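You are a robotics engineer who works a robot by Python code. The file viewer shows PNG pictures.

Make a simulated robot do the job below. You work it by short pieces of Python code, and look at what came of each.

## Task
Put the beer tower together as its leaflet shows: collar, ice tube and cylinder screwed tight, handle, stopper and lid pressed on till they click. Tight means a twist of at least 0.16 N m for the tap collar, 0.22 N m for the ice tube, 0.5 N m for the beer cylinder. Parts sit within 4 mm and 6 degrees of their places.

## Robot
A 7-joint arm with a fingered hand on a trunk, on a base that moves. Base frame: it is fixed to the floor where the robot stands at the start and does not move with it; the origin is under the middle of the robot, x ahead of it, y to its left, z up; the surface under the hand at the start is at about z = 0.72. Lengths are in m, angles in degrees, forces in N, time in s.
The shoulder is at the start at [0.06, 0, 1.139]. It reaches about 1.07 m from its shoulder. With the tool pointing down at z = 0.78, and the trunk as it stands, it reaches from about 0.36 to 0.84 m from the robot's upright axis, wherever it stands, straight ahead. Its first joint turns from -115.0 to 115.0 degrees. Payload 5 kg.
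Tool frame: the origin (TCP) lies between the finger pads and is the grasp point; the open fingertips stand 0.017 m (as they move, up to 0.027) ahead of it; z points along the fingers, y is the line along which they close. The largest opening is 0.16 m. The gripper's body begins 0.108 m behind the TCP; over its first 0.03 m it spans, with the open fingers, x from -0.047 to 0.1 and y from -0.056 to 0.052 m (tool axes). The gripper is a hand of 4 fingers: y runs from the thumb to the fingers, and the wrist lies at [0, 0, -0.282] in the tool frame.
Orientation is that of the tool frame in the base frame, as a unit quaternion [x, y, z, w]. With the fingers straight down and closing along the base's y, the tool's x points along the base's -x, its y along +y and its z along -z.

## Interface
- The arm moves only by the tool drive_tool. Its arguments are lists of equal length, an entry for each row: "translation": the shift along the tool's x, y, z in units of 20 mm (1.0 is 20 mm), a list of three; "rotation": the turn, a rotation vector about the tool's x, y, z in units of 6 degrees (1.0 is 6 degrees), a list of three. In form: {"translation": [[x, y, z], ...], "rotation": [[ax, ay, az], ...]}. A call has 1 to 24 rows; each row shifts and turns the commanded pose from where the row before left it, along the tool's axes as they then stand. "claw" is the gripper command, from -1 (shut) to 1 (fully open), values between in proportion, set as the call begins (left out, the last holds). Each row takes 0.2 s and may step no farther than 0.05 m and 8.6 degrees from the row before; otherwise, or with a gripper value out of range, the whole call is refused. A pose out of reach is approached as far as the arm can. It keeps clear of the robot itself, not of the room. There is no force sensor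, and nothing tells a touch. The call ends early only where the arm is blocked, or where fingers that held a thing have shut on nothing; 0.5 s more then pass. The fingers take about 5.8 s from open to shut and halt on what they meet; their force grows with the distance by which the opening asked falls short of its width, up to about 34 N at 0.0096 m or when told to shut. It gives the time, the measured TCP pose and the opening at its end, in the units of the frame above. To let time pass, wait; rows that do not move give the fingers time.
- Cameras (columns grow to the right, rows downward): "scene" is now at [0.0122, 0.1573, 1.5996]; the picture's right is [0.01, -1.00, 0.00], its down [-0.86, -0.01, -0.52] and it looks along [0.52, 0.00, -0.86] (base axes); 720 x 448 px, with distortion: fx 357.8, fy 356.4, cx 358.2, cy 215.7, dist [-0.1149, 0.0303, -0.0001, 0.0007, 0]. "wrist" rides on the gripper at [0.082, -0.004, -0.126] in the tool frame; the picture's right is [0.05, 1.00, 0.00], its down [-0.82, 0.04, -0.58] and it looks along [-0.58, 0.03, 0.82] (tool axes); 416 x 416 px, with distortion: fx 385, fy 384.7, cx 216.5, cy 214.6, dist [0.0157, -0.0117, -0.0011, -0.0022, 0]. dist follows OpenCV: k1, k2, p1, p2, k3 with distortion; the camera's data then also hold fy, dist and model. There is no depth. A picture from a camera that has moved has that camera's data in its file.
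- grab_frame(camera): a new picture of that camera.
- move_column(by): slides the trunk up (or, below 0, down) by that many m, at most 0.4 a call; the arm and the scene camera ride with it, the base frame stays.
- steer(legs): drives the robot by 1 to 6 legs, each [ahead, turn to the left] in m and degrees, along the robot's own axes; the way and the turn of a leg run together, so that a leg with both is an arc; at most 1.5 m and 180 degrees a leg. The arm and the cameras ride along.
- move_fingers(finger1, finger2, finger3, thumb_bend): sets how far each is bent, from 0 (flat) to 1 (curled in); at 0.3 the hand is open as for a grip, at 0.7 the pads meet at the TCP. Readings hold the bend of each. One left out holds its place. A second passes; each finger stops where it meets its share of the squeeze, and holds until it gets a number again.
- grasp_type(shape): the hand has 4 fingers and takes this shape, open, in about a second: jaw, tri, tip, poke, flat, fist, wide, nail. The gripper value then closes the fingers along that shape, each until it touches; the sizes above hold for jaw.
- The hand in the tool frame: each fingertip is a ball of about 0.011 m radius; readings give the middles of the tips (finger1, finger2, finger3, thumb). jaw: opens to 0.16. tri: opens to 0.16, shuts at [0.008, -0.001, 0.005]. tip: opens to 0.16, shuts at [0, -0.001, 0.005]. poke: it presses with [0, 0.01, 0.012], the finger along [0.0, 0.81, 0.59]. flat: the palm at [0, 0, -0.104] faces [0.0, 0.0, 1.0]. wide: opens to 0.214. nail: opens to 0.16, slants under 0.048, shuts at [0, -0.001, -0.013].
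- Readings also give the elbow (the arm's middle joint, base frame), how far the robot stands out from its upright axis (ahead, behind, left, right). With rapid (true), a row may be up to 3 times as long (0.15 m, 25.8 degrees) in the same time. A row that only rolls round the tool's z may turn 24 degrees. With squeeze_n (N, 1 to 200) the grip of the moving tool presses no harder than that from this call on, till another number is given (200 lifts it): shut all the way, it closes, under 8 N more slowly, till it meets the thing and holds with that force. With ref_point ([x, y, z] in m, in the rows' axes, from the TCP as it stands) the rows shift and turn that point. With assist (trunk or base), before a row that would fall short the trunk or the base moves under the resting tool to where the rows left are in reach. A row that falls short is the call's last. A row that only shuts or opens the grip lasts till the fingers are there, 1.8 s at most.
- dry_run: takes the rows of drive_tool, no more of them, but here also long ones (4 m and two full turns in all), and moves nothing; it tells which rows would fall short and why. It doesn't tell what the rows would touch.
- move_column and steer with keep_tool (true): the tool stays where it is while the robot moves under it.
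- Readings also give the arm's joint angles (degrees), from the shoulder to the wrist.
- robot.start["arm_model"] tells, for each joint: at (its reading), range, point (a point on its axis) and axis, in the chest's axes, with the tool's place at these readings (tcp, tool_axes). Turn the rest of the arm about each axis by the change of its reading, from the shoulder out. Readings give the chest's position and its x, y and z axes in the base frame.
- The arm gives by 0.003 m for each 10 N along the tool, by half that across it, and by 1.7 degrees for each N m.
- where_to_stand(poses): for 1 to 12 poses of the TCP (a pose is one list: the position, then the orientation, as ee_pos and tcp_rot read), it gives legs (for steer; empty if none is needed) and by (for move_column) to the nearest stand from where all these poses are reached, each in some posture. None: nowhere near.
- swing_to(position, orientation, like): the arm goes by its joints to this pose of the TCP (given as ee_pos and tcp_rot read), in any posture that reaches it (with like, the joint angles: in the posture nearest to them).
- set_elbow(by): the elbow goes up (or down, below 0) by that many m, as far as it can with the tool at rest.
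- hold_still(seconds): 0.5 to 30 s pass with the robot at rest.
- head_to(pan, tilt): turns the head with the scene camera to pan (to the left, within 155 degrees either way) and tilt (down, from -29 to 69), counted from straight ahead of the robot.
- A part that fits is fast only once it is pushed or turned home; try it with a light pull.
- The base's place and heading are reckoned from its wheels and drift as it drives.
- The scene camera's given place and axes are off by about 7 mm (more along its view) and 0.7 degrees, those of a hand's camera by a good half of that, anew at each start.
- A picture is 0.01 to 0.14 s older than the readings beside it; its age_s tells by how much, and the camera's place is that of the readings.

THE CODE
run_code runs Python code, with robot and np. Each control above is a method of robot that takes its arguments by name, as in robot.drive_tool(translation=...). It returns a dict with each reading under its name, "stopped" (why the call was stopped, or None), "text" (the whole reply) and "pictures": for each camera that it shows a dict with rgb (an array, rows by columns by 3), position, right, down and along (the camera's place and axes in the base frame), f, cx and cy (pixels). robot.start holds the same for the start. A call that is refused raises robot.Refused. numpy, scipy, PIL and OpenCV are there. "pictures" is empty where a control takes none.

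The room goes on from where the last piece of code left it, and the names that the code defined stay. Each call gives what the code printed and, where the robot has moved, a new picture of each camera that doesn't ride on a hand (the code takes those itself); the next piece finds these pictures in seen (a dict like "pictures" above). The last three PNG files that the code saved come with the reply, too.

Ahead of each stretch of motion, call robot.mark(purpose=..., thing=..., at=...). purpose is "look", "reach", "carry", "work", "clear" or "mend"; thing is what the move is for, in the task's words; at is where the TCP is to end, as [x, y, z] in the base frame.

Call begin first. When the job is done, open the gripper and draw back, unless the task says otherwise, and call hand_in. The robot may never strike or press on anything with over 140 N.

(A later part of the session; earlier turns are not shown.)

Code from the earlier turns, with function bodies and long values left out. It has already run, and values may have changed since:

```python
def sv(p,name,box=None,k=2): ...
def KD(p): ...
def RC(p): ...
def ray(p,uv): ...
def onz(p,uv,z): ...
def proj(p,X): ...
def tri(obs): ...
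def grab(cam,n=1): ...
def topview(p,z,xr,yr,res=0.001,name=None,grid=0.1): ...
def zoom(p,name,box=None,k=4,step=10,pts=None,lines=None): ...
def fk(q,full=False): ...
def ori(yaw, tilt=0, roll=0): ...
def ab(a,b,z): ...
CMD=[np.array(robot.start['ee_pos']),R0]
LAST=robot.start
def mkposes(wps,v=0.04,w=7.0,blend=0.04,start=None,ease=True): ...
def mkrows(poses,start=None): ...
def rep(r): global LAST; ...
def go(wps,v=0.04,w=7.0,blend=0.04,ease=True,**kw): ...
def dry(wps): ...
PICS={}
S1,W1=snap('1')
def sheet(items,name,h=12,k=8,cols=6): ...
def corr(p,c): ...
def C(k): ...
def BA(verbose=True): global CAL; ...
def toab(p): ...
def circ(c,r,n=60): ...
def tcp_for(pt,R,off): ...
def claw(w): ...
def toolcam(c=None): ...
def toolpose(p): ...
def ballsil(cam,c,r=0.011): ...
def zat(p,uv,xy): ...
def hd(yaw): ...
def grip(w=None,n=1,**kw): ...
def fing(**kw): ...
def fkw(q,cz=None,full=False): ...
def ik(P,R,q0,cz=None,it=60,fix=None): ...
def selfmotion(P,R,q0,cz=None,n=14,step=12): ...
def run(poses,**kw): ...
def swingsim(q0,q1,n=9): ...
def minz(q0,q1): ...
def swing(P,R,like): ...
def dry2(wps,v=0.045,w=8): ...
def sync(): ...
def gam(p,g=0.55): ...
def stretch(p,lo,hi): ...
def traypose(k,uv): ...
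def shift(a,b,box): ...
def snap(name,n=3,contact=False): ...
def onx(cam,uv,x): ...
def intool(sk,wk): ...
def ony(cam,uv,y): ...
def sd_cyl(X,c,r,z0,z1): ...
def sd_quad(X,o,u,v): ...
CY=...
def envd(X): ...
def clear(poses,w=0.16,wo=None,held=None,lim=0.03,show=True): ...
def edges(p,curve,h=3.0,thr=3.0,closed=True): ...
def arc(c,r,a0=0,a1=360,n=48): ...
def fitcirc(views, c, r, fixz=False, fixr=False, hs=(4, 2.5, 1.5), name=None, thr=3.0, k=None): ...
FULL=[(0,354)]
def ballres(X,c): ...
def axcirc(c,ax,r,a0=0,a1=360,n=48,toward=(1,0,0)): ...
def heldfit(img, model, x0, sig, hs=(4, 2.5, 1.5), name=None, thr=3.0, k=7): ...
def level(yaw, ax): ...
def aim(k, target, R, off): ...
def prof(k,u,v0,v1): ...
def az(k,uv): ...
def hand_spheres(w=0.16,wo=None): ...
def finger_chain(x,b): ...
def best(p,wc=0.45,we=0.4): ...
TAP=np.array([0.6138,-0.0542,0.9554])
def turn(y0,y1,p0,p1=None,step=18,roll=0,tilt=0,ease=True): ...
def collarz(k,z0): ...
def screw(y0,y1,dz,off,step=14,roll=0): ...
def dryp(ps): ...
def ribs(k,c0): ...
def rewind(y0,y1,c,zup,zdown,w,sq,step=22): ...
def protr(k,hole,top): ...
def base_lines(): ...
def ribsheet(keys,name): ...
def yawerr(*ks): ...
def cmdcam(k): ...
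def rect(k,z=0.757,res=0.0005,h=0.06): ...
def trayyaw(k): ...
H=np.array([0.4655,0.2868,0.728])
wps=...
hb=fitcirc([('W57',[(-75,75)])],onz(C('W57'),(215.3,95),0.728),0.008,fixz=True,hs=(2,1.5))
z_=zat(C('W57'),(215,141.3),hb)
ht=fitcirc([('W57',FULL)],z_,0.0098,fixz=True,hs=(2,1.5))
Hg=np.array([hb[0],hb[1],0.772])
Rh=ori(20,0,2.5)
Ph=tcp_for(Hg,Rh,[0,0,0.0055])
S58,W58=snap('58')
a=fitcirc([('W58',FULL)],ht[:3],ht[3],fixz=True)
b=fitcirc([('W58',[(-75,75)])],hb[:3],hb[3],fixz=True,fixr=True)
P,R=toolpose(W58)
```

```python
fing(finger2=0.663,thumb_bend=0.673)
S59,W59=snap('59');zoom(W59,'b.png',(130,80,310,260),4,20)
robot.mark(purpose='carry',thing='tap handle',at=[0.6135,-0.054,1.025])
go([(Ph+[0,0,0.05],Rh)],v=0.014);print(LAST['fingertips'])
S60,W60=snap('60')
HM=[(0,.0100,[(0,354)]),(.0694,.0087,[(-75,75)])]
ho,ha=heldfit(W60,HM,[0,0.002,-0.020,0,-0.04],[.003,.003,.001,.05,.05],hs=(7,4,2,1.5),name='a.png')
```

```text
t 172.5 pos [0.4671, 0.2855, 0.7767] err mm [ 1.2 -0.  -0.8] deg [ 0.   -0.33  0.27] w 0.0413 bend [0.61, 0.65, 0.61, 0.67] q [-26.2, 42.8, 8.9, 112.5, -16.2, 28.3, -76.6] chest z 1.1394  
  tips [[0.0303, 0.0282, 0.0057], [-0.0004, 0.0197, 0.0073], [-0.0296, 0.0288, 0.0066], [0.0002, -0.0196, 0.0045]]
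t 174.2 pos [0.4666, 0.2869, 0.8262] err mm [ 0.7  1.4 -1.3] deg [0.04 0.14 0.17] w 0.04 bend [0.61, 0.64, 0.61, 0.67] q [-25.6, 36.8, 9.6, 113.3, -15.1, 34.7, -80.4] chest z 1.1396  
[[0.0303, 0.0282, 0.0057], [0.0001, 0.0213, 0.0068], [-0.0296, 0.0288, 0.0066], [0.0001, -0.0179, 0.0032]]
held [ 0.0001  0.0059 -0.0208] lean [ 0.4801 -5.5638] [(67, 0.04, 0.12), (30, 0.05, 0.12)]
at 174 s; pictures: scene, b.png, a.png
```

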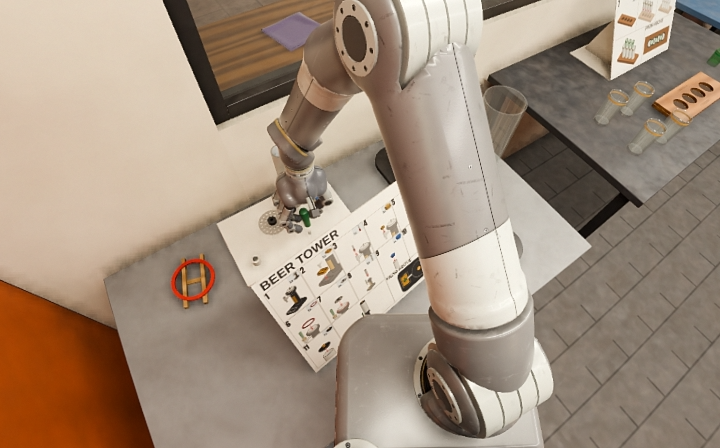

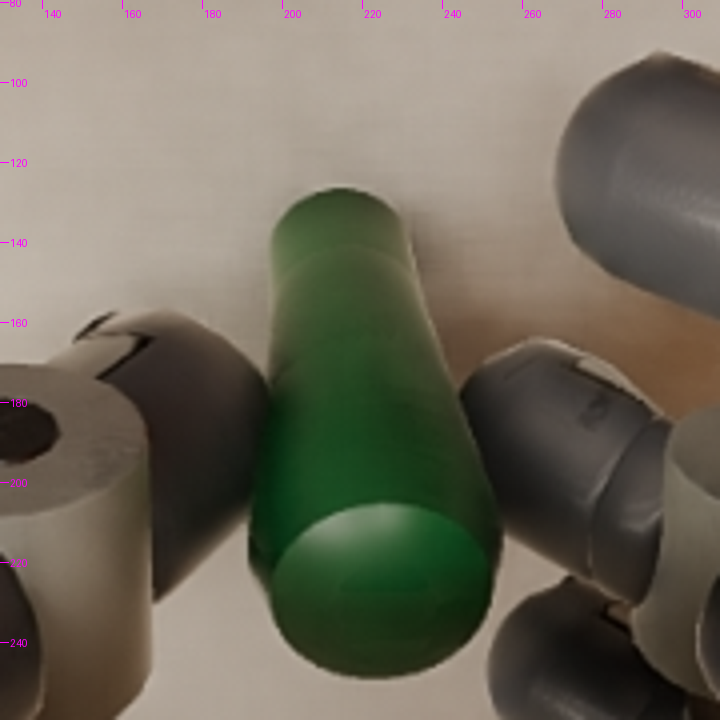

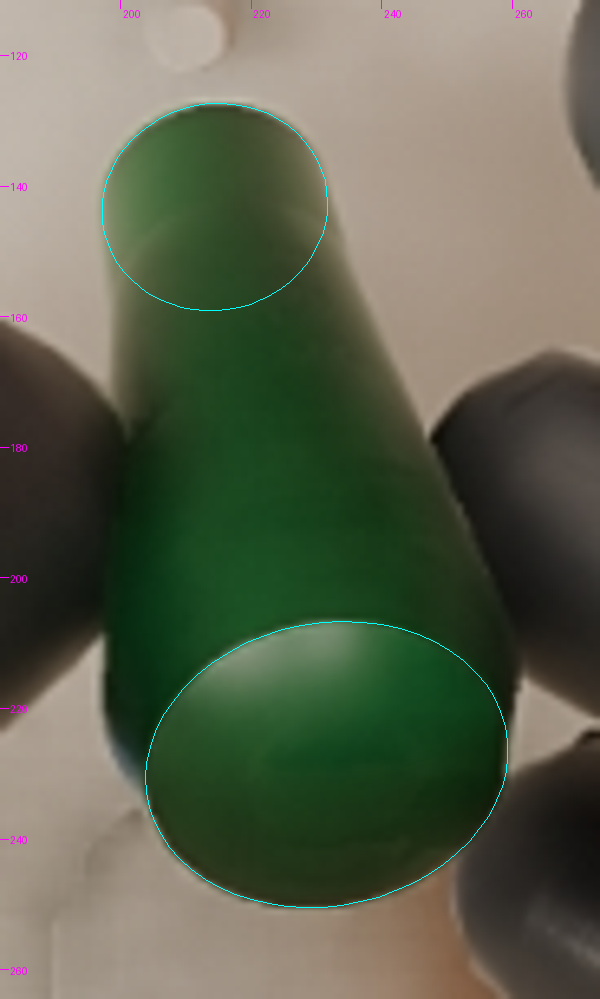

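```python
s56=fitcirc([('W56',FULL)],onz(C('W56'),proj(C('W56'),[0.6132,-0.0538,0.9905]),0.9905),0.0029,fixz=True,hs=(5,3,1.5));s52=onz(C('W52'),(222.8,253),0.9905);print(s52)
STEM=(s56[:3]+s52)/2;hbm=ho+0.0694*ha;Rt=level(10,ha);Pt=tcp_for(STEM+[0,0,0.026],Rt,hbm)
wps=[([0.475,0.28,1.0],level(20,ha)),([0.51,0.22,1.08],level(18,ha)),([0.60,0.0,1.095],Rt),(Pt+[0,0,0.02],Rt),(Pt,Rt)]
clear(mkposes(wps,0.035,6,0.03),0.03,held=[np.r_[hbm,.009]])
if dry2(wps):
    go(wps,0.035,6,0.03);print(LAST['fingertips'])
    S61,W61=snap('61');ho,ha=heldfit(W61,HM,np.r_[ho,ha[:2]],[.003,.003,.001,.05,.05],hs=(6,4,2,1.5))
    zoom(gam(W61,.8),'a.png',(150,70,290,260),5,10,lines=[proj(C('W61'),arc(STEM,.0029)),proj(C('W61'),arc([STEM[0],STEM[1],0.9595],.018))])
```

```text
circle [ 0.6118 -0.0548  0.9905  0.0029] n [59] med 0.08
[ 0.6137 -0.0535  0.9905]
clear: {'leaflet': (21, 0, [85, -4, -133]), 'stem': (17, 18, [1, -1, 48])}
14 rows: every row is in reach
fingertips at the last pose, as now bent (base frame): [[0.58, -0.035, 1.06], [0.611, -0.036, 1.059], [0.639, -0.025, 1.061], [0.618, -0.075, 1.058]]
t 178.3 pos [0.6155, -0.0584, 1.0633] err mm [ 1.8 -0.6 -1.3] deg [-0.07 -0.14  0.22] w 0.04 bend [0.61, 0.64, 0.61, 0.67] q [9.0, 23.8, 0.4, 91.8, -16.2, 77.6, -133.0] chest z 1.1396  
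[[0.0303, 0.0282, 0.0057], [0.0001, 0.0213, 0.0068], [-0.0296, 0.0288, 0.0066], [0.0001, -0.0179, 0.0032]]
held [ 0.0003  0.0059 -0.0211] lean [ 0.4424 -5.6291] [(67, 0.01, 0.11), (29, 0.1, 0.25)]
at 178 s; pictures: scene, a.png
```

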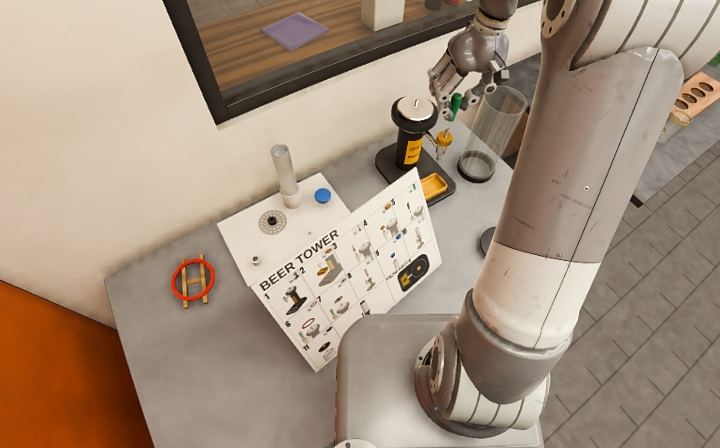

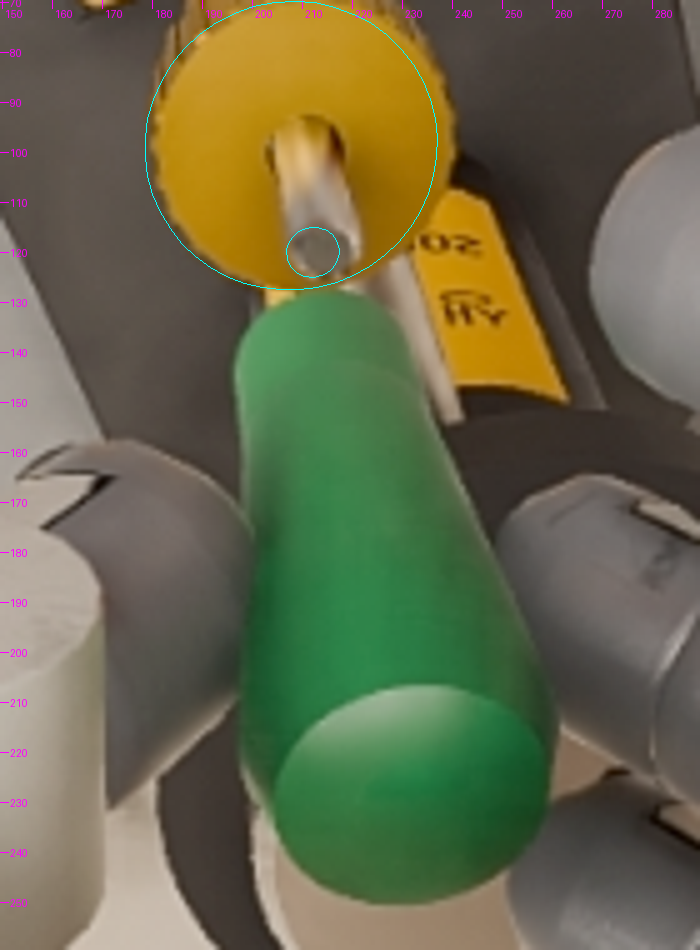

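```python
s61=fitcirc([('W61',FULL)],onz(C('W61'),(214.7,120),0.9905),0.0029,fixz=True,hs=(2,1.5))
k61=fitcirc([('W61',[(80,150),(210,280)])],[s61[0],s61[1],0.9595],0.0183,fixz=True,hs=(3,2,1.5))
hbm=ho+0.0694*ha;Rt=level(10,ha);P0=aim('W61',s61[:3],Rt,hbm);print(P0)
go([(P0+[0,0,0.004],Rt)],v=0.008)
S62,W62=snap('62');k62=fitcirc([('W62',[(70,140),(220,290)])],k61[:3],k61[3],fixz=True,fixr=True,hs=(3,2,1.5))
P,R=toolpose(W62);print('handle end',P+R.apply(hbm),'stem',s61[:3]+k62[:3]-k61[:3])
zoom(gam(W62,.8),'a.png',(150,60,290,260),5,10,lines=[proj(C('W62'),arc(s61[:3]+k62[:3]-k61[:3],.0035)),proj(C('W62'),arc(k62[:3],k62[3])),proj(toolcam(),axcirc(hbm,ha,.0087))])
```

```text
circle [ 0.6126 -0.0534  0.9905  0.0033] n [47] med 0.18
circle [ 0.6124 -0.0525  0.9595  0.0183] n [22] med 0.16
[ 0.6114 -0.0567  1.0395]
t 179.6 pos [0.6134, -0.0578, 1.0421] err mm [ 2.  -1.1 -1.4] deg [-0.12 -0.3   0.21] w 0.04 bend [0.61, 0.64, 0.61, 0.67] q [9.0, 24.4, 0.6, 94.0, -14.9, 73.9, -131.9] chest z 1.1396  
circle [ 0.6124 -0.0538  0.9595  0.0183] n [21] med 0.16
handle end [ 0.6123 -0.0543  0.9945] stem [ 0.6125 -0.0546  0.9905]
at 180 s; pictures: scene, a.png
```

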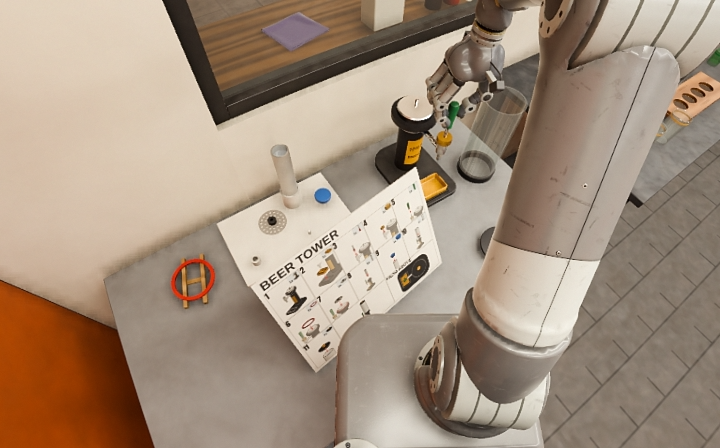

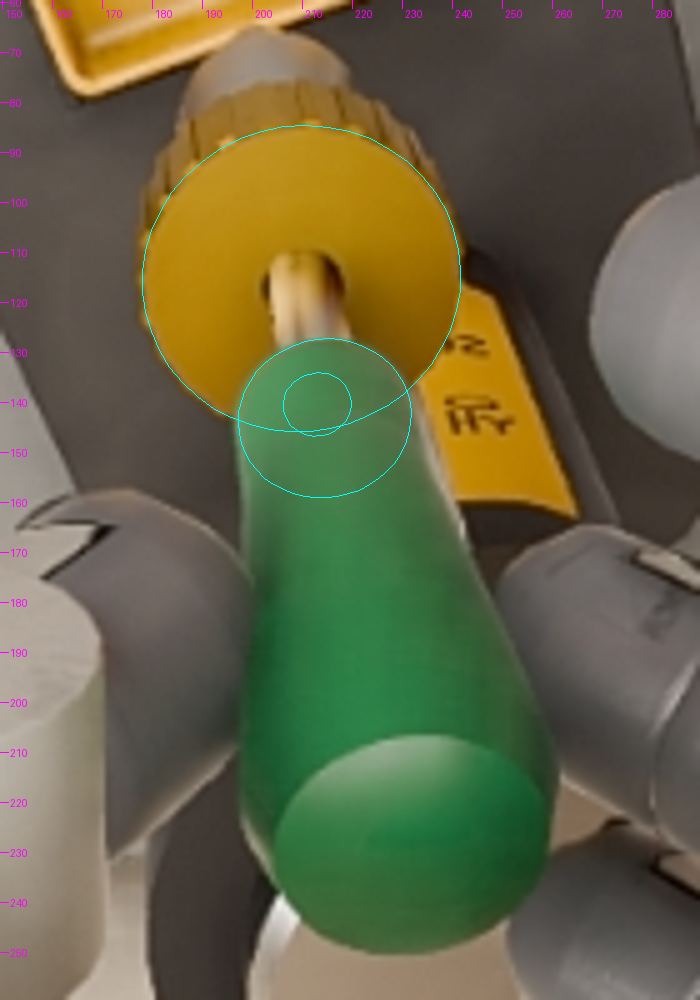

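```python
P0=P0+[0.0002,-0.0003,0]
def hstate(k):
    global ho,ha
    ho,ha=heldfit(PICS[k],HM,np.r_[ho,ha[:2]],[.003,.003,.003,.05,.05],hs=(7,4,2,1.5));P,R=toolpose(PICS[k]);print(k,'handle end',P+R.apply(ho+0.0694*ha),'axis',R.apply(ha))
go([(P0-[0,0,0.013],Rt)],v=0.004);print(LAST['fingertips'])
S63,W63=snap('63',contact=True);hstate('W63');zoom(gam(W63,.8),'a.png',(150,60,290,270),4.5,10)
```

```text
t 181.3 pos [0.6131, -0.0563, 1.0264] err mm [ 1.5  0.7 -0.1] deg [-0.12 -0.3   0.21] w 0.04 bend [0.61, 0.64, 0.61, 0.67] q [9.2, 25.4, 0.8, 95.0, -14.1, 71.5, -131.2] chest z 1.1396  
[[0.0303, 0.0282, 0.0057], [0.0001, 0.0213, 0.0068], [-0.0296, 0.0288, 0.0066], [0.0001, -0.0179, 0.0032]]
held [ 0.0003  0.0059 -0.0212] lean [ 0.6179 -5.5927] [(65, -0.0, 0.11), (30, 0.14, 0.3)]
W63 handle end [ 0.6119 -0.0536  0.9781] axis [ 0.0011 -0.0044 -1.    ]
at 181 s; pictures: scene, a.png
```

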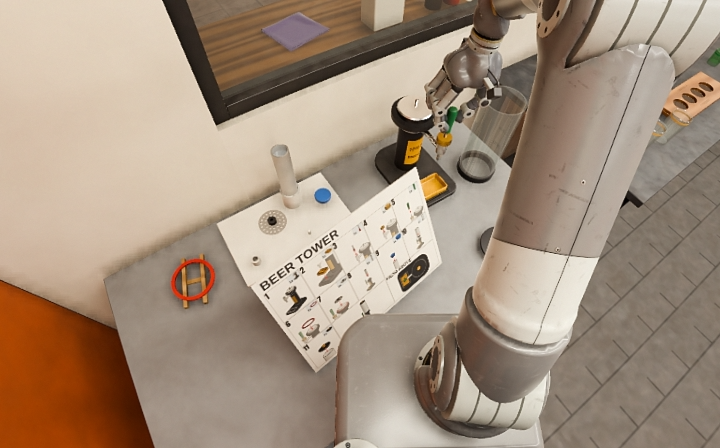

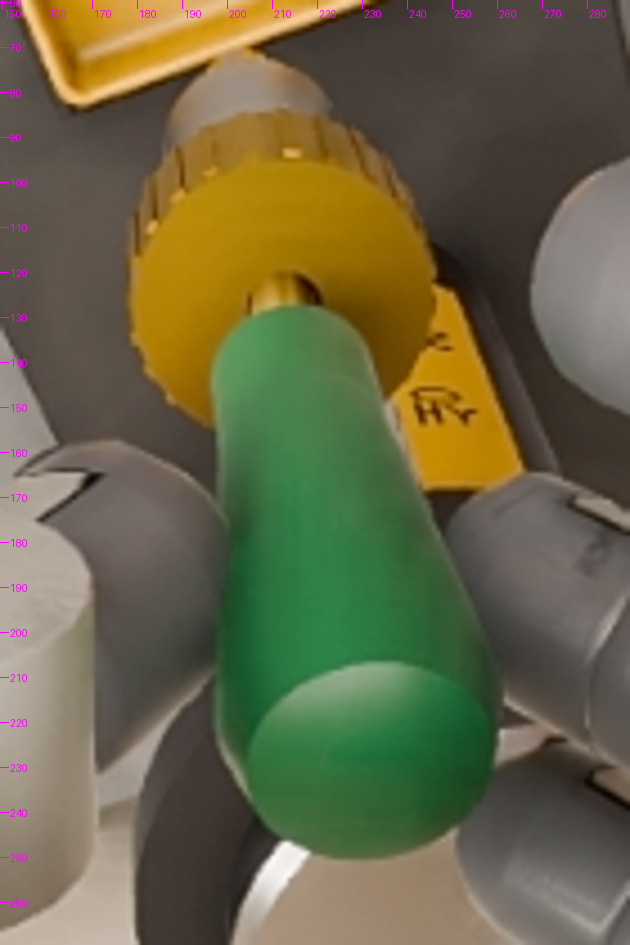

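```python
robot.mark(purpose='work',thing='tap handle',at=(P0-[0,0,0.022]).round(4).tolist())
go([(P0-[0,0,0.022],Rt)],v=0.003);print(LAST['fingertips'])
S64,W64=snap('64',contact=True);hstate('W64');zoom(gam(W64,.8),'a.png',(150,60,290,270),4.5,10)
for k in('W63','W64'):fitcirc([(k,[(-25,25),(75,130),(230,285)])],k62[:3],k61[3],fixz=True,fixr=True,hs=(3,2,1.5))
```

```text
t 182.8 pos [0.6131, -0.0581, 1.0162] err mm [ 1.5 -1.1 -1.3] deg [-0.12 -0.3   0.21] w 0.0389 bend [0.61, 0.64, 0.61, 0.67] q [9.3, 26.0, 0.8, 95.5, -13.6, 70.1, -131.0] chest z 1.1396  
[[0.0303, 0.0282, 0.0057], [-0.0004, 0.021, 0.0069], [-0.0296, 0.0288, 0.0066], [0.0007, -0.0161, 0.0029]]
held [ 0.0011  0.0061 -0.0213] lean [-2.0852 -5.5274] [(11, 0.08, 0.23), (26, 0.1, 0.38)]
W64 handle end [ 0.6144 -0.053   0.9689] axis [ 0.0473  0.0071 -0.9989]
circle [ 0.612  -0.0528  0.9595  0.0183] n [21] med 0.26
circle [ 0.6119 -0.0529  0.9595  0.0183] n [22] med 0.43
at 184 s; pictures: scene, a.png
```

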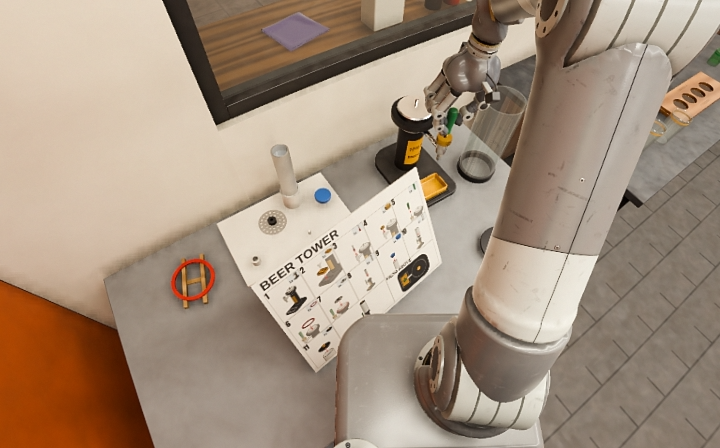

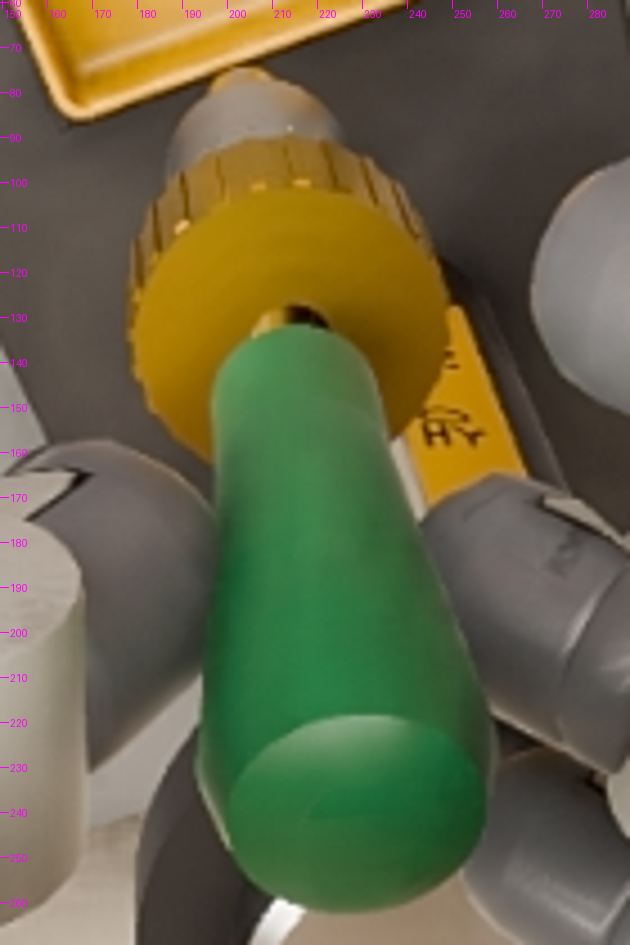

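```python
ho=ho+[0,0,-0.006];ha=np.array([0.008,-0.095,1]);hstate('W64')
grip(0.04)
S65,W65=snap('65')
def handletop(k,z0=1.045,c=None):
    kk=fitcirc([(k,[(-25,25),(70,115),(245,290)])],k62[:3],k61[3],fixz=True,fixr=True,hs=(4,3,2,1.5))
    t=fitcirc([(k,FULL)],[kk[0],kk[1],z0],0.01,fixz=True,hs=(6,4,2,1.5));b=fitcirc([(k,[(-75,75)])],[kk[0],kk[1],z0-0.0694],0.0087,fixz=True,fixr=True,hs=(3,2,1.5))
    print('top',zat(C(k),proj(C(k),t[:3]),kk),'bottom',zat(C(k),proj(C(k),b[:3]),kk));return kk,t,b
kk,t,b=handletop('W65');zoom(gam(W65,.8),'a.png',(150,60,290,280),4.5,10,lines=[proj(C('W65'),arc(x[:3],x[3])) for x in(kk,t,b)])
```

```text
held [ 0.0003  0.0046 -0.0278] lean [ 1.028 -4.292] [(66, -0.02, 0.13), (30, 0.05, 0.27)]
W64 handle end [ 0.6116 -0.0541  0.9752] axis [-0.0098  0.0188 -0.9998]
t 185.3 pos [0.613, -0.0572, 1.0168] err mm [ 1.4 -0.2 -0.7] deg [-0.12 -0.3   0.21] w 0.0403 bend [0.6, 0.6, 0.6, 0.6] q [9.2, 26.1, 0.8, 95.5, -13.6, 70.1, -130.9] chest z 1.1396  
  tips [[0.03, 0.0306, 0.0065], [-0.0003, 0.0304, 0.0055], [-0.0302, 0.0312, 0.0062], [0.0003, -0.0327, 0.004]]
circle [ 0.6108 -0.0526  0.9595  0.0183] n [17] med 0.16
circle [ 0.6113 -0.0521  1.045   0.01  ] n [53] med 0.16
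circle [ 0.6109 -0.0521  0.9756  0.0087] n [25] med 0.17
top [ 0.6107 -0.0523  1.0457] bottom [ 0.6107 -0.0522  0.976 ]
at 185 s; pictures: scene, a.png
```

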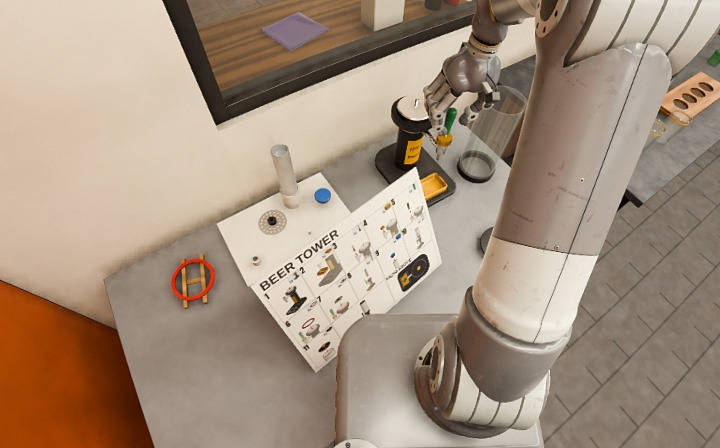

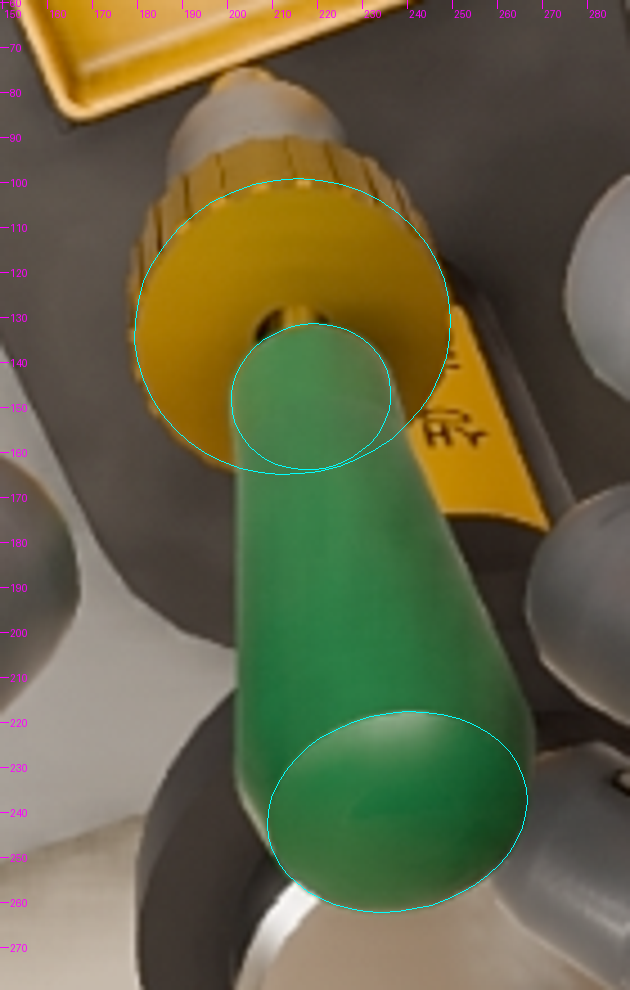

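```python
p=CMD[0]+CMD[1].apply([0,0.003,0])
r=run([(p,Rt)]*6,claw=claw(0.014),squeeze_n=4);print(r['fingertips']);S66,W66=snap('66',contact=True);handletop('W66')
go([(p+[0,0,0.006],Rt)],v=0.003);print(LAST['fingertips']);S67,W67=snap('67',contact=True)
kk,t,b=handletop('W67');zoom(gam(W67,.8),'a.png',(150,60,290,280),4.5,10,lines=[proj(C('W67'),arc(x[:3],x[3])) for x in(kk,t,b)]);zoom(gam(W66,.8),'b.png',(150,60,290,280),4.5,10)
```

```text
t 187.0 pos [0.6117, -0.0554, 1.0175] err mm [ 0.6 -1.3 -0.3] deg [-0.12 -0.3   0.21] w 0.0156 bend [0.67, 0.65, 0.67, 0.66] q [9.0, 25.8, 0.9, 95.8, -13.6, 70.0, -130.6] chest z 1.1396  
[[0.0301, 0.0176, 0.0061], [-0.0001, 0.0209, 0.0069], [-0.0305, 0.0163, 0.0063], [0.0002, -0.0189, 0.0037]]
circle [ 0.6119 -0.0539  0.9595  0.0183] n [18] med 0.16
circle [ 0.6106 -0.0525  1.045   0.01  ] n [56] med 0.13
circle [ 0.611  -0.0537  0.9756  0.0087] n [25] med 0.16
top [ 0.6112 -0.0523  1.0443] bottom [ 0.6117 -0.0534  0.974 ]
t 187.9 pos [0.6122, -0.0551, 1.024] err mm [ 1.1 -1.   0.2] deg [-0.12 -0.3   0.21] w 0.0153 bend [0.67, 0.65, 0.67, 0.66] q [9.0, 25.5, 0.9, 95.4, -13.9, 70.9, -130.7] chest z 1.1396  
[[0.0296, 0.016, 0.0061], [-0.0001, 0.0209, 0.0069], [-0.0305, 0.0163, 0.0063], [0.0002, -0.0189, 0.0037]]
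circle [ 0.612  -0.0538  0.9595  0.0183] n [13] med 0.11
circle [ 0.6108 -0.0541  1.045   0.0103] n [19] med 0.32
circle [ 0.6124 -0.0536  0.9756  0.0087] n [13] med 0.26
top [ 0.6119 -0.0536  1.0435] bottom [ 0.612  -0.0538  0.9765]
at 188 s; pictures: scene, a.png, b.png
```

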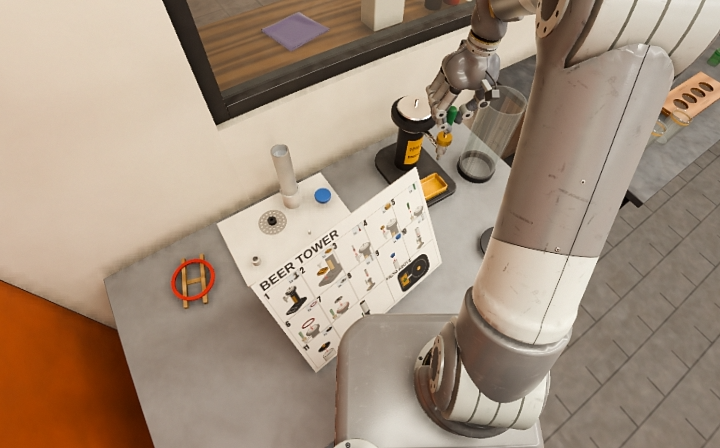

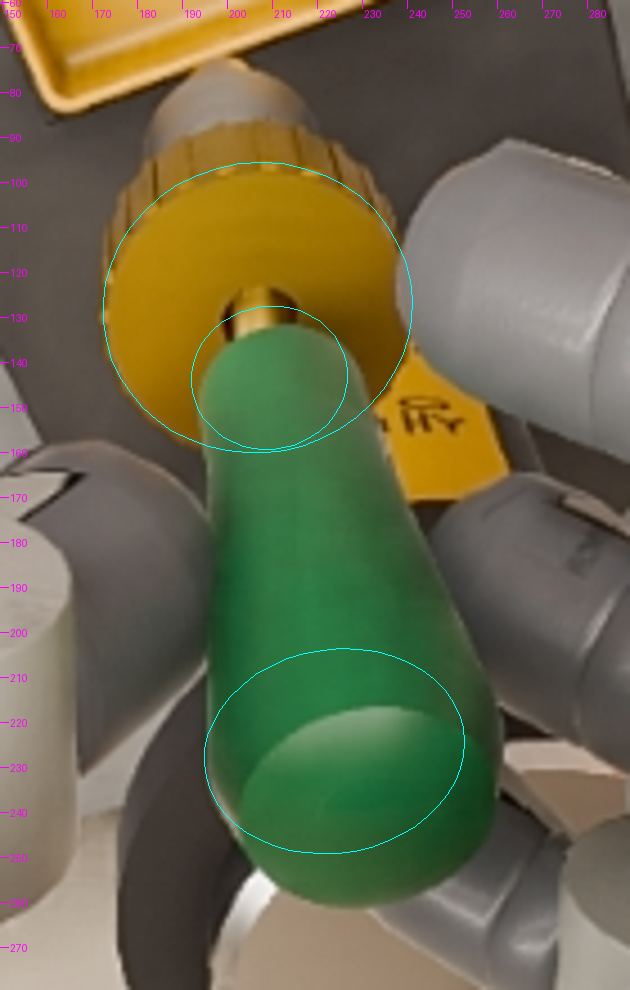

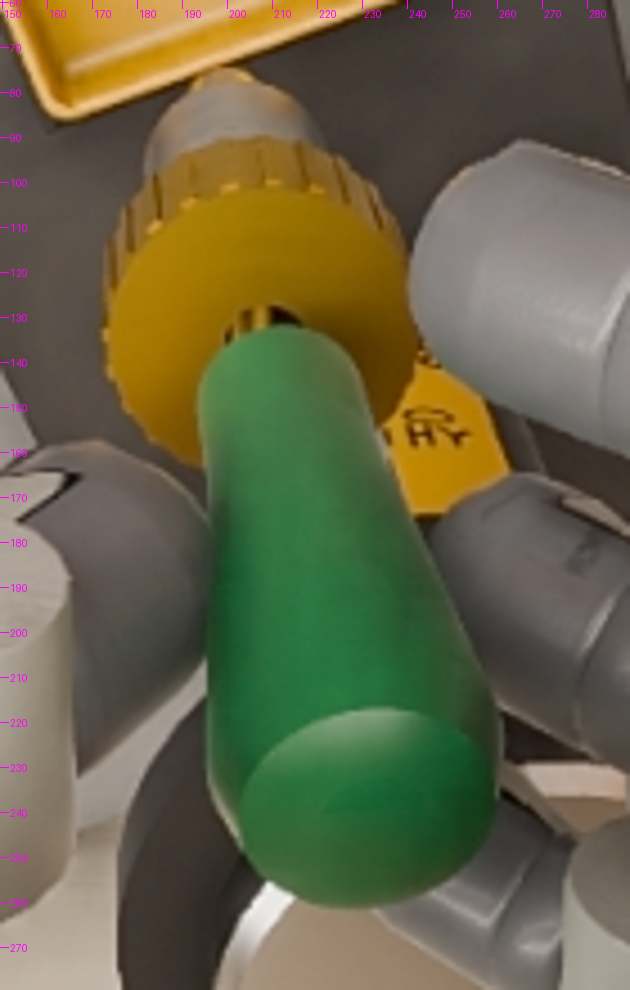

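```python
hstate('W66');hstate('W67')
go([(p+[0,0,0.012],Rt)],v=0.003);print(LAST['fingertips']);S68,W68=snap('68',contact=True);hstate('W68')
zoom(gam(W68,.8),'a.png',(150,60,290,280),4.5,10)
```

```text
held [ 0.0003  0.0055 -0.0271] lean [ 0.7339 -6.2915] [(66, 0.0, 0.14), (29, 0.07, 0.23)]
W66 handle end [ 0.611  -0.0537  0.9755] axis [ 0.004  -0.0164 -0.9999]
held [ 0.0003  0.0056 -0.027 ] lean [ 0.7372 -6.2067] [(64, -0.01, 0.14), (30, 0.07, 0.27)]
W67 handle end [ 0.6118 -0.0528  0.9811] axis [ 0.0021 -0.0138 -0.9999]
t 189.2 pos [0.6135, -0.0546, 1.0299] err mm [ 2.4 -0.5  0.1] deg [-0.12 -0.3   0.21] w 0.0156 bend [0.67, 0.65, 0.67, 0.66] q [9.0, 25.1, 0.9, 95.0, -14.3, 71.8, -130.9] chest z 1.1396  
[[0.0305, 0.0177, 0.0058], [-0.0001, 0.0209, 0.0069], [-0.0299, 0.0174, 0.0061], [-0.0005, -0.0213, 0.0042]]
held [ 0.0027  0.0054 -0.0279] lean [ 1.058  -6.9158] [(29, 0.03, 0.32), (30, 0.09, 0.13)]
W68 handle end [ 0.6097 -0.0541  0.9881] axis [-0.0019 -0.0277 -0.9996]
at 189 s; pictures: scene, a.png
```

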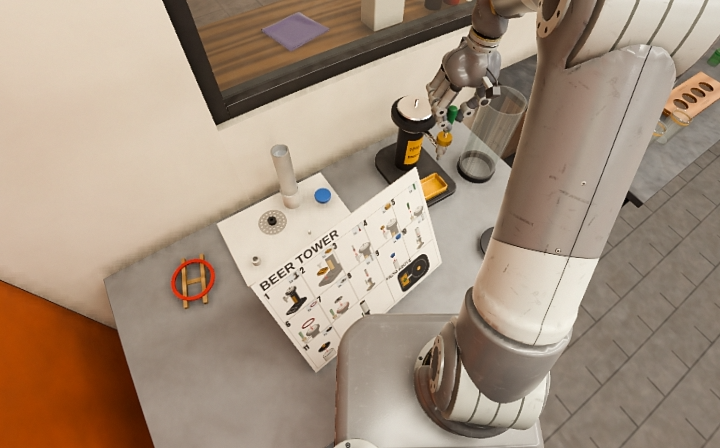

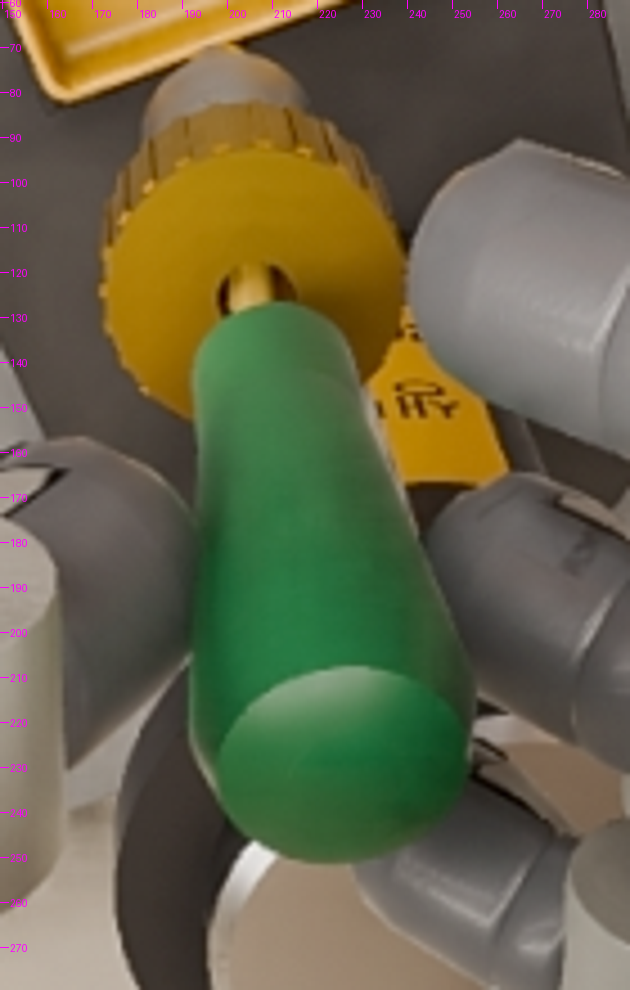

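```python
ho=np.array([0.0003,0.004,-0.0215]);hstate('W68')
go([(p+[0,0,0.004],Rt)],v=0.004)
robot.mark(purpose='clear',thing='tap handle',at=[0.61,-0.054,1.1])
grip(0.046,squeeze_n=6);S69,W69=snap('69');kk,t,b=handletop('W69')
CY['handle']=((0.6125,-0.0535),.012,.96,1.048);CY['head']=((0.7145,0.009),.061,.9,.945);CY['boss']=((0.7145,0.009),.0465,.9,.961)
r0=tri([(C('W2'),(225.5,219.5)),(C('W3'),(271,223.5)),(C('W5'),(259,226))])[0];print(r0)
ro=fitcirc([('W2',[(100,260)]),('W3',[(100,260)]),('W5',[(100,260)]),('W6',[(100,260)])],r0,0.058,hs=(5,3,2,1.5),name='a.png')
ri=fitcirc([('W2',[(-80,80)]),('W3',[(-70,70)]),('W5',[(-70,70)]),('W6',[(-70,70)])],ro[:3],0.048,fixz=True,hs=(4,3,2,1.5),name='b.png')
rb=fitcirc([('W2',[(-80,80)]),('W3',[(-70,70)]),('W5',[(-70,70)]),('W6',[(-70,70)])],ro[:3]-[0,0,.005],ro[3],fixr=True,hs=(3,2,1.5),name='c.png')
print(onz(C('W2'),[(221,171),(196.5,250),(257.5,180),(228.5,257)],0.735))
```

```text
held [ 0.0005  0.0037 -0.0221] lean [ 0.9227 -5.4435] [(64, 0.01, 0.13), (29, 0.12, 0.22)]
W68 handle end [ 0.612  -0.053   0.9822] axis [-0.0042 -0.002  -1.    ]
t 190.5 pos [0.6112, -0.0554, 1.021] err mm [ 0.1 -1.3 -0.8] deg [-0.12 -0.3   0.21] w 0.0148 bend [0.67, 0.65, 0.67, 0.66] q [9.1, 25.5, 1.0, 95.6, -13.8, 70.6, -130.7] chest z 1.1397  
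t 191.8 pos [0.6129, -0.0548, 1.0216] err mm [ 1.8 -0.7 -0.2] deg [-0.12 -0.3   0.21] w 0.0453 bend [0.59, 0.58, 0.59, 0.59] q [9.1, 25.5, 1.0, 95.7, -13.8, 70.5, -130.7] chest z 1.1396  
  tips [[0.03, 0.033, 0.0062], [-0.0001, 0.0337, 0.0069], [-0.0302, 0.033, 0.0062], [-0.0001, -0.0359, 0.0038]]
circle [ 0.6127 -0.0528  0.9595  0.0183] n [19] med 0.13
circle [ 0.6123 -0.0537  1.045   0.01  ] n [56] med 0.12
circle [ 0.6119 -0.0538  0.9756  0.0087] n [25] med 0.12
top [ 0.613  -0.0534  1.0442] bottom [ 0.613  -0.0534  0.9732]
[0.3212 0.5795 0.7369]
circle [0.3233 0.5799 0.7375 0.0567] n [26, 20, 26, 26] med 0.12
circle [0.3235 0.5801 0.7375 0.0478] n [26, 19, 23, 21] med 0.22
circle [0.3234 0.5798 0.7325 0.0567] n [17, 23, 23, 23] med 0.15
[[0.2601 0.5329 0.735 ]
 [0.3933 0.574  0.735 ]
 [0.246  0.5806 0.735 ]
 [0.3796 0.6221 0.735 ]]
at 192 s; pictures: scene, a.png, b.png, c.png
```

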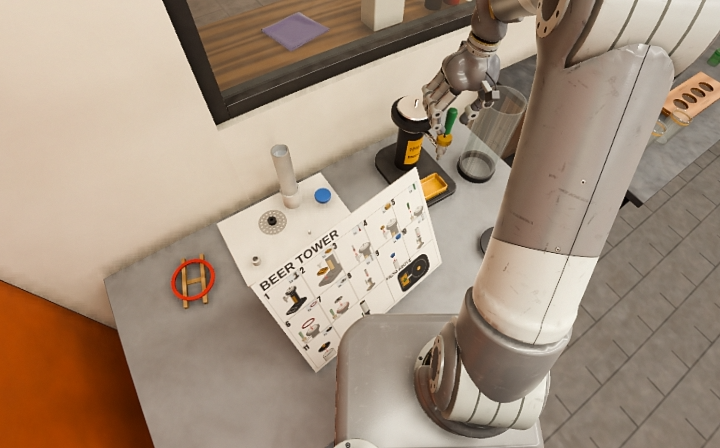

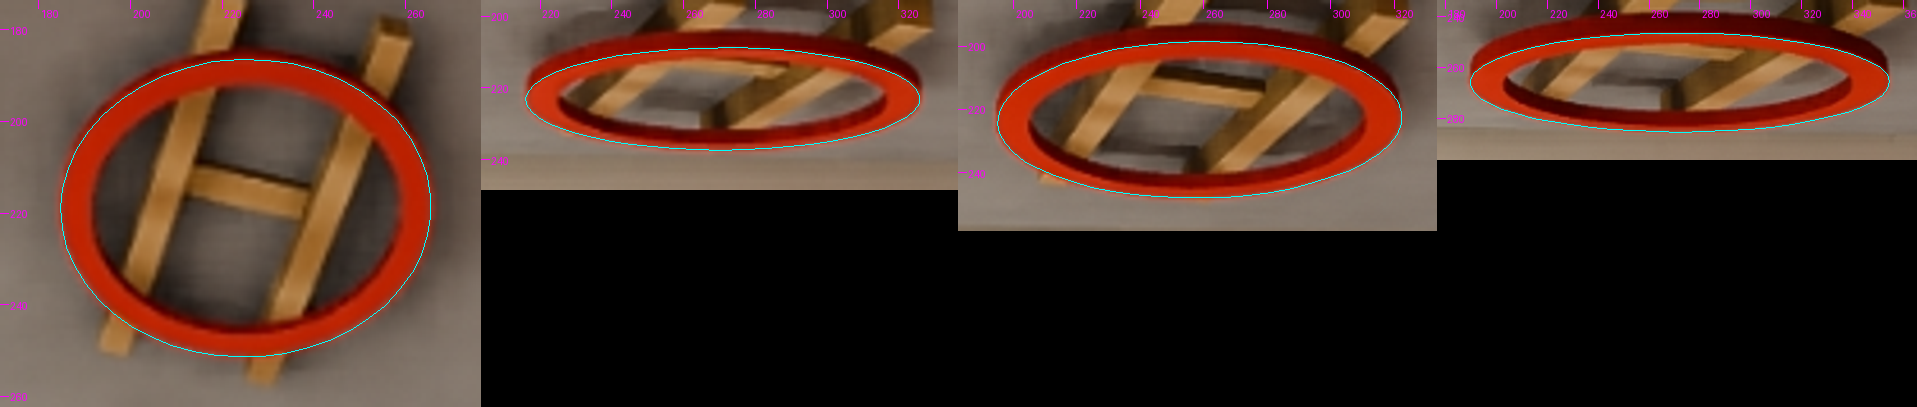

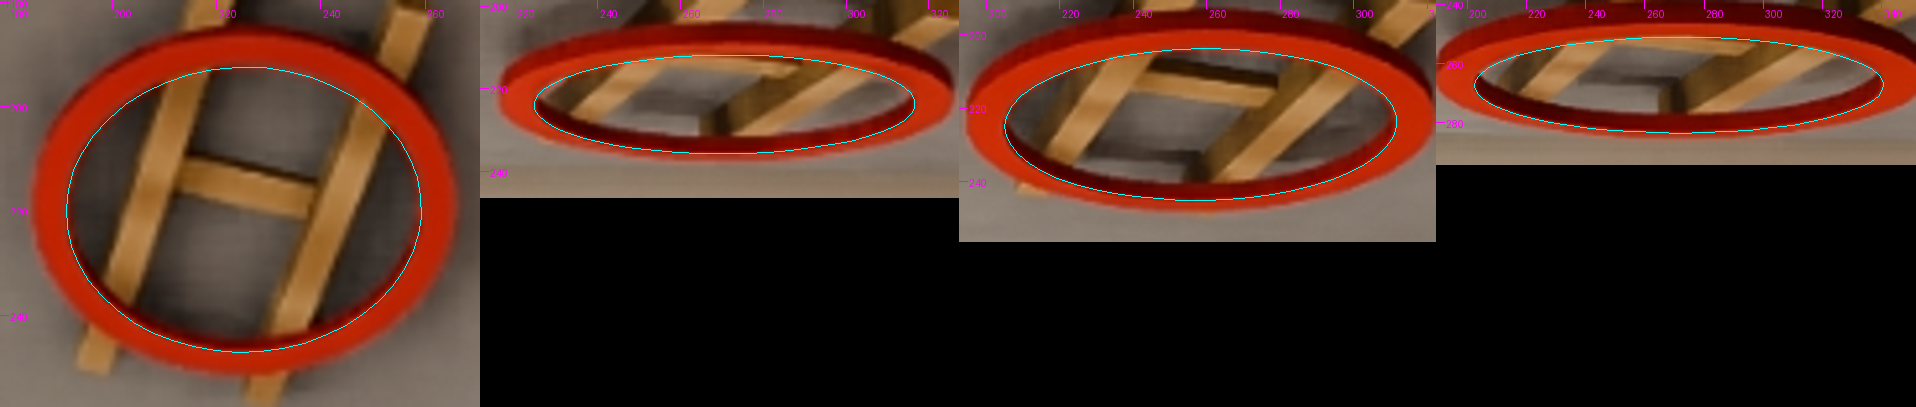

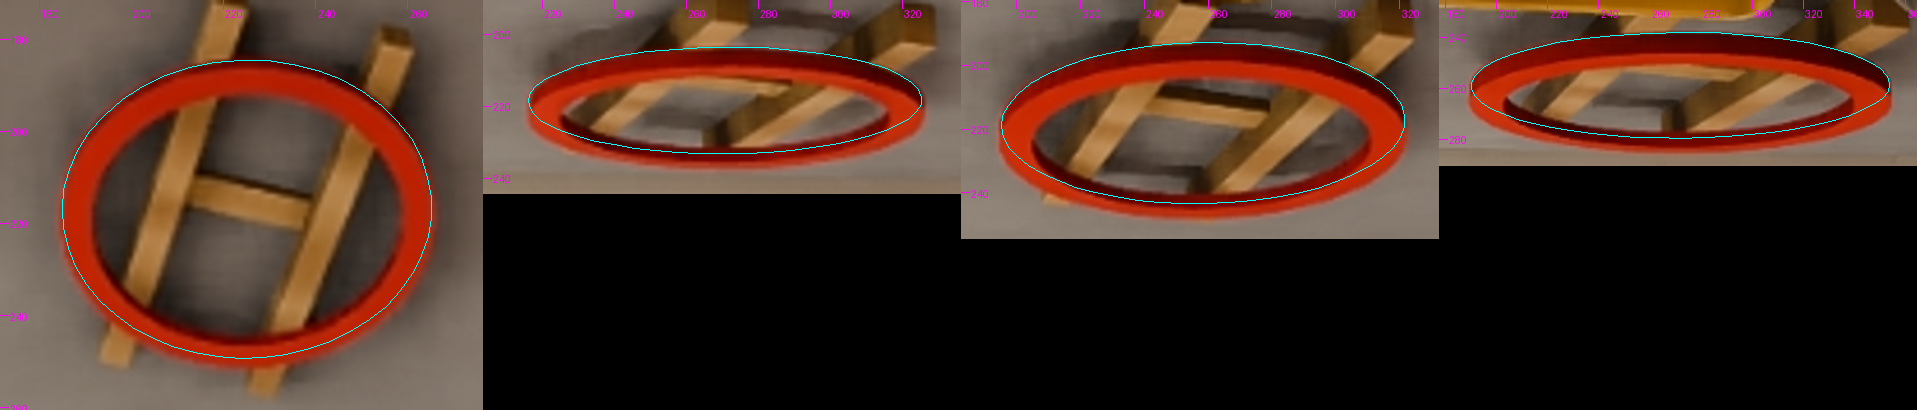

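```python
RG=np.array([0.3234,0.5799,0.7352]);Rr=ori(18,0,1.0);Pr=tcp_for(RG,Rr,[0,0,0.005])
go([([0.611,-0.054,1.085],ori(10,0,2))],v=0.025);S70,W70=snap('70')
robot.mark(purpose='reach',thing='sealing ring',at=Pr.round(4).tolist())
wps=[([0.55,0.16,1.07],ori(14)),([0.39,0.48,1.01],Rr),(Pr+[0,0,0.15],Rr),(Pr+[0,0,0.035],Rr)]
clear(mkposes(wps,0.04,6,0.04),0.135)
if dry2(wps):
    go(wps,0.04,6,0.04,claw=claw(0.132));print(LAST['fingertips'])
    S71,W71=snap('71');r71=fitcirc([('W71',[(-60,60)])],ri[:3],0.0478,fixz=True,fixr=True);r71b=fitcirc([('W71',[(140,220)])],ri[:3],0.057,fixz=True,fixr=True)
    zoom(W71,'a.png',None,2.5,50,lines=[proj(C('W71'),arc(x[:3],x[3])) for x in(ro,ri)]);zoom(W70,'b.png',None,2,50,lines=[proj(C('W70'),l) for l in base_lines()])
```

```text
t 193.3 pos [0.6123, -0.0541, 1.0852] err mm [ 1.3 -0.1  0.2] deg [ 0.19 -0.04 -0.02] w 0.0453 bend [0.59, 0.58, 0.59, 0.59] q [7.0, 21.7, 0.4, 91.4, -20.5, 79.7, -130.2] chest z 1.1396  
clear: {'handle': (13, 2, [0, -80, 4])}
20 rows: every row is in reach
fingertips at the last pose, as now bent (base frame): [[0.285, 0.601, 0.769], [0.313, 0.611, 0.768], [0.342, 0.621, 0.769], [0.335, 0.545, 0.77]]
t 198.6 pos [0.3258, 0.5794, 0.7758] err mm [ 2.4 -0.4  0.6] deg [ 0.18 -0.13  0.06] w 0.1315 bend [0.37, 0.37, 0.37, 0.37] q [-55.6, 56.7, 14.3, 82.7, -29.9, 48.6, -44.3] chest z 1.1393  
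[[0.03, 0.0756, 0.0066], [0.0005, 0.0768, 0.0059], [-0.0303, 0.0766, 0.0061], [-0.0005, -0.0786, 0.0042]]
circle [0.324  0.5802 0.7375 0.0478] n [20] med 0.1
circle [0.324  0.5802 0.7375 0.057 ] n [13] med 0.05
at 199 s; pictures: scene, a.png, b.png
```

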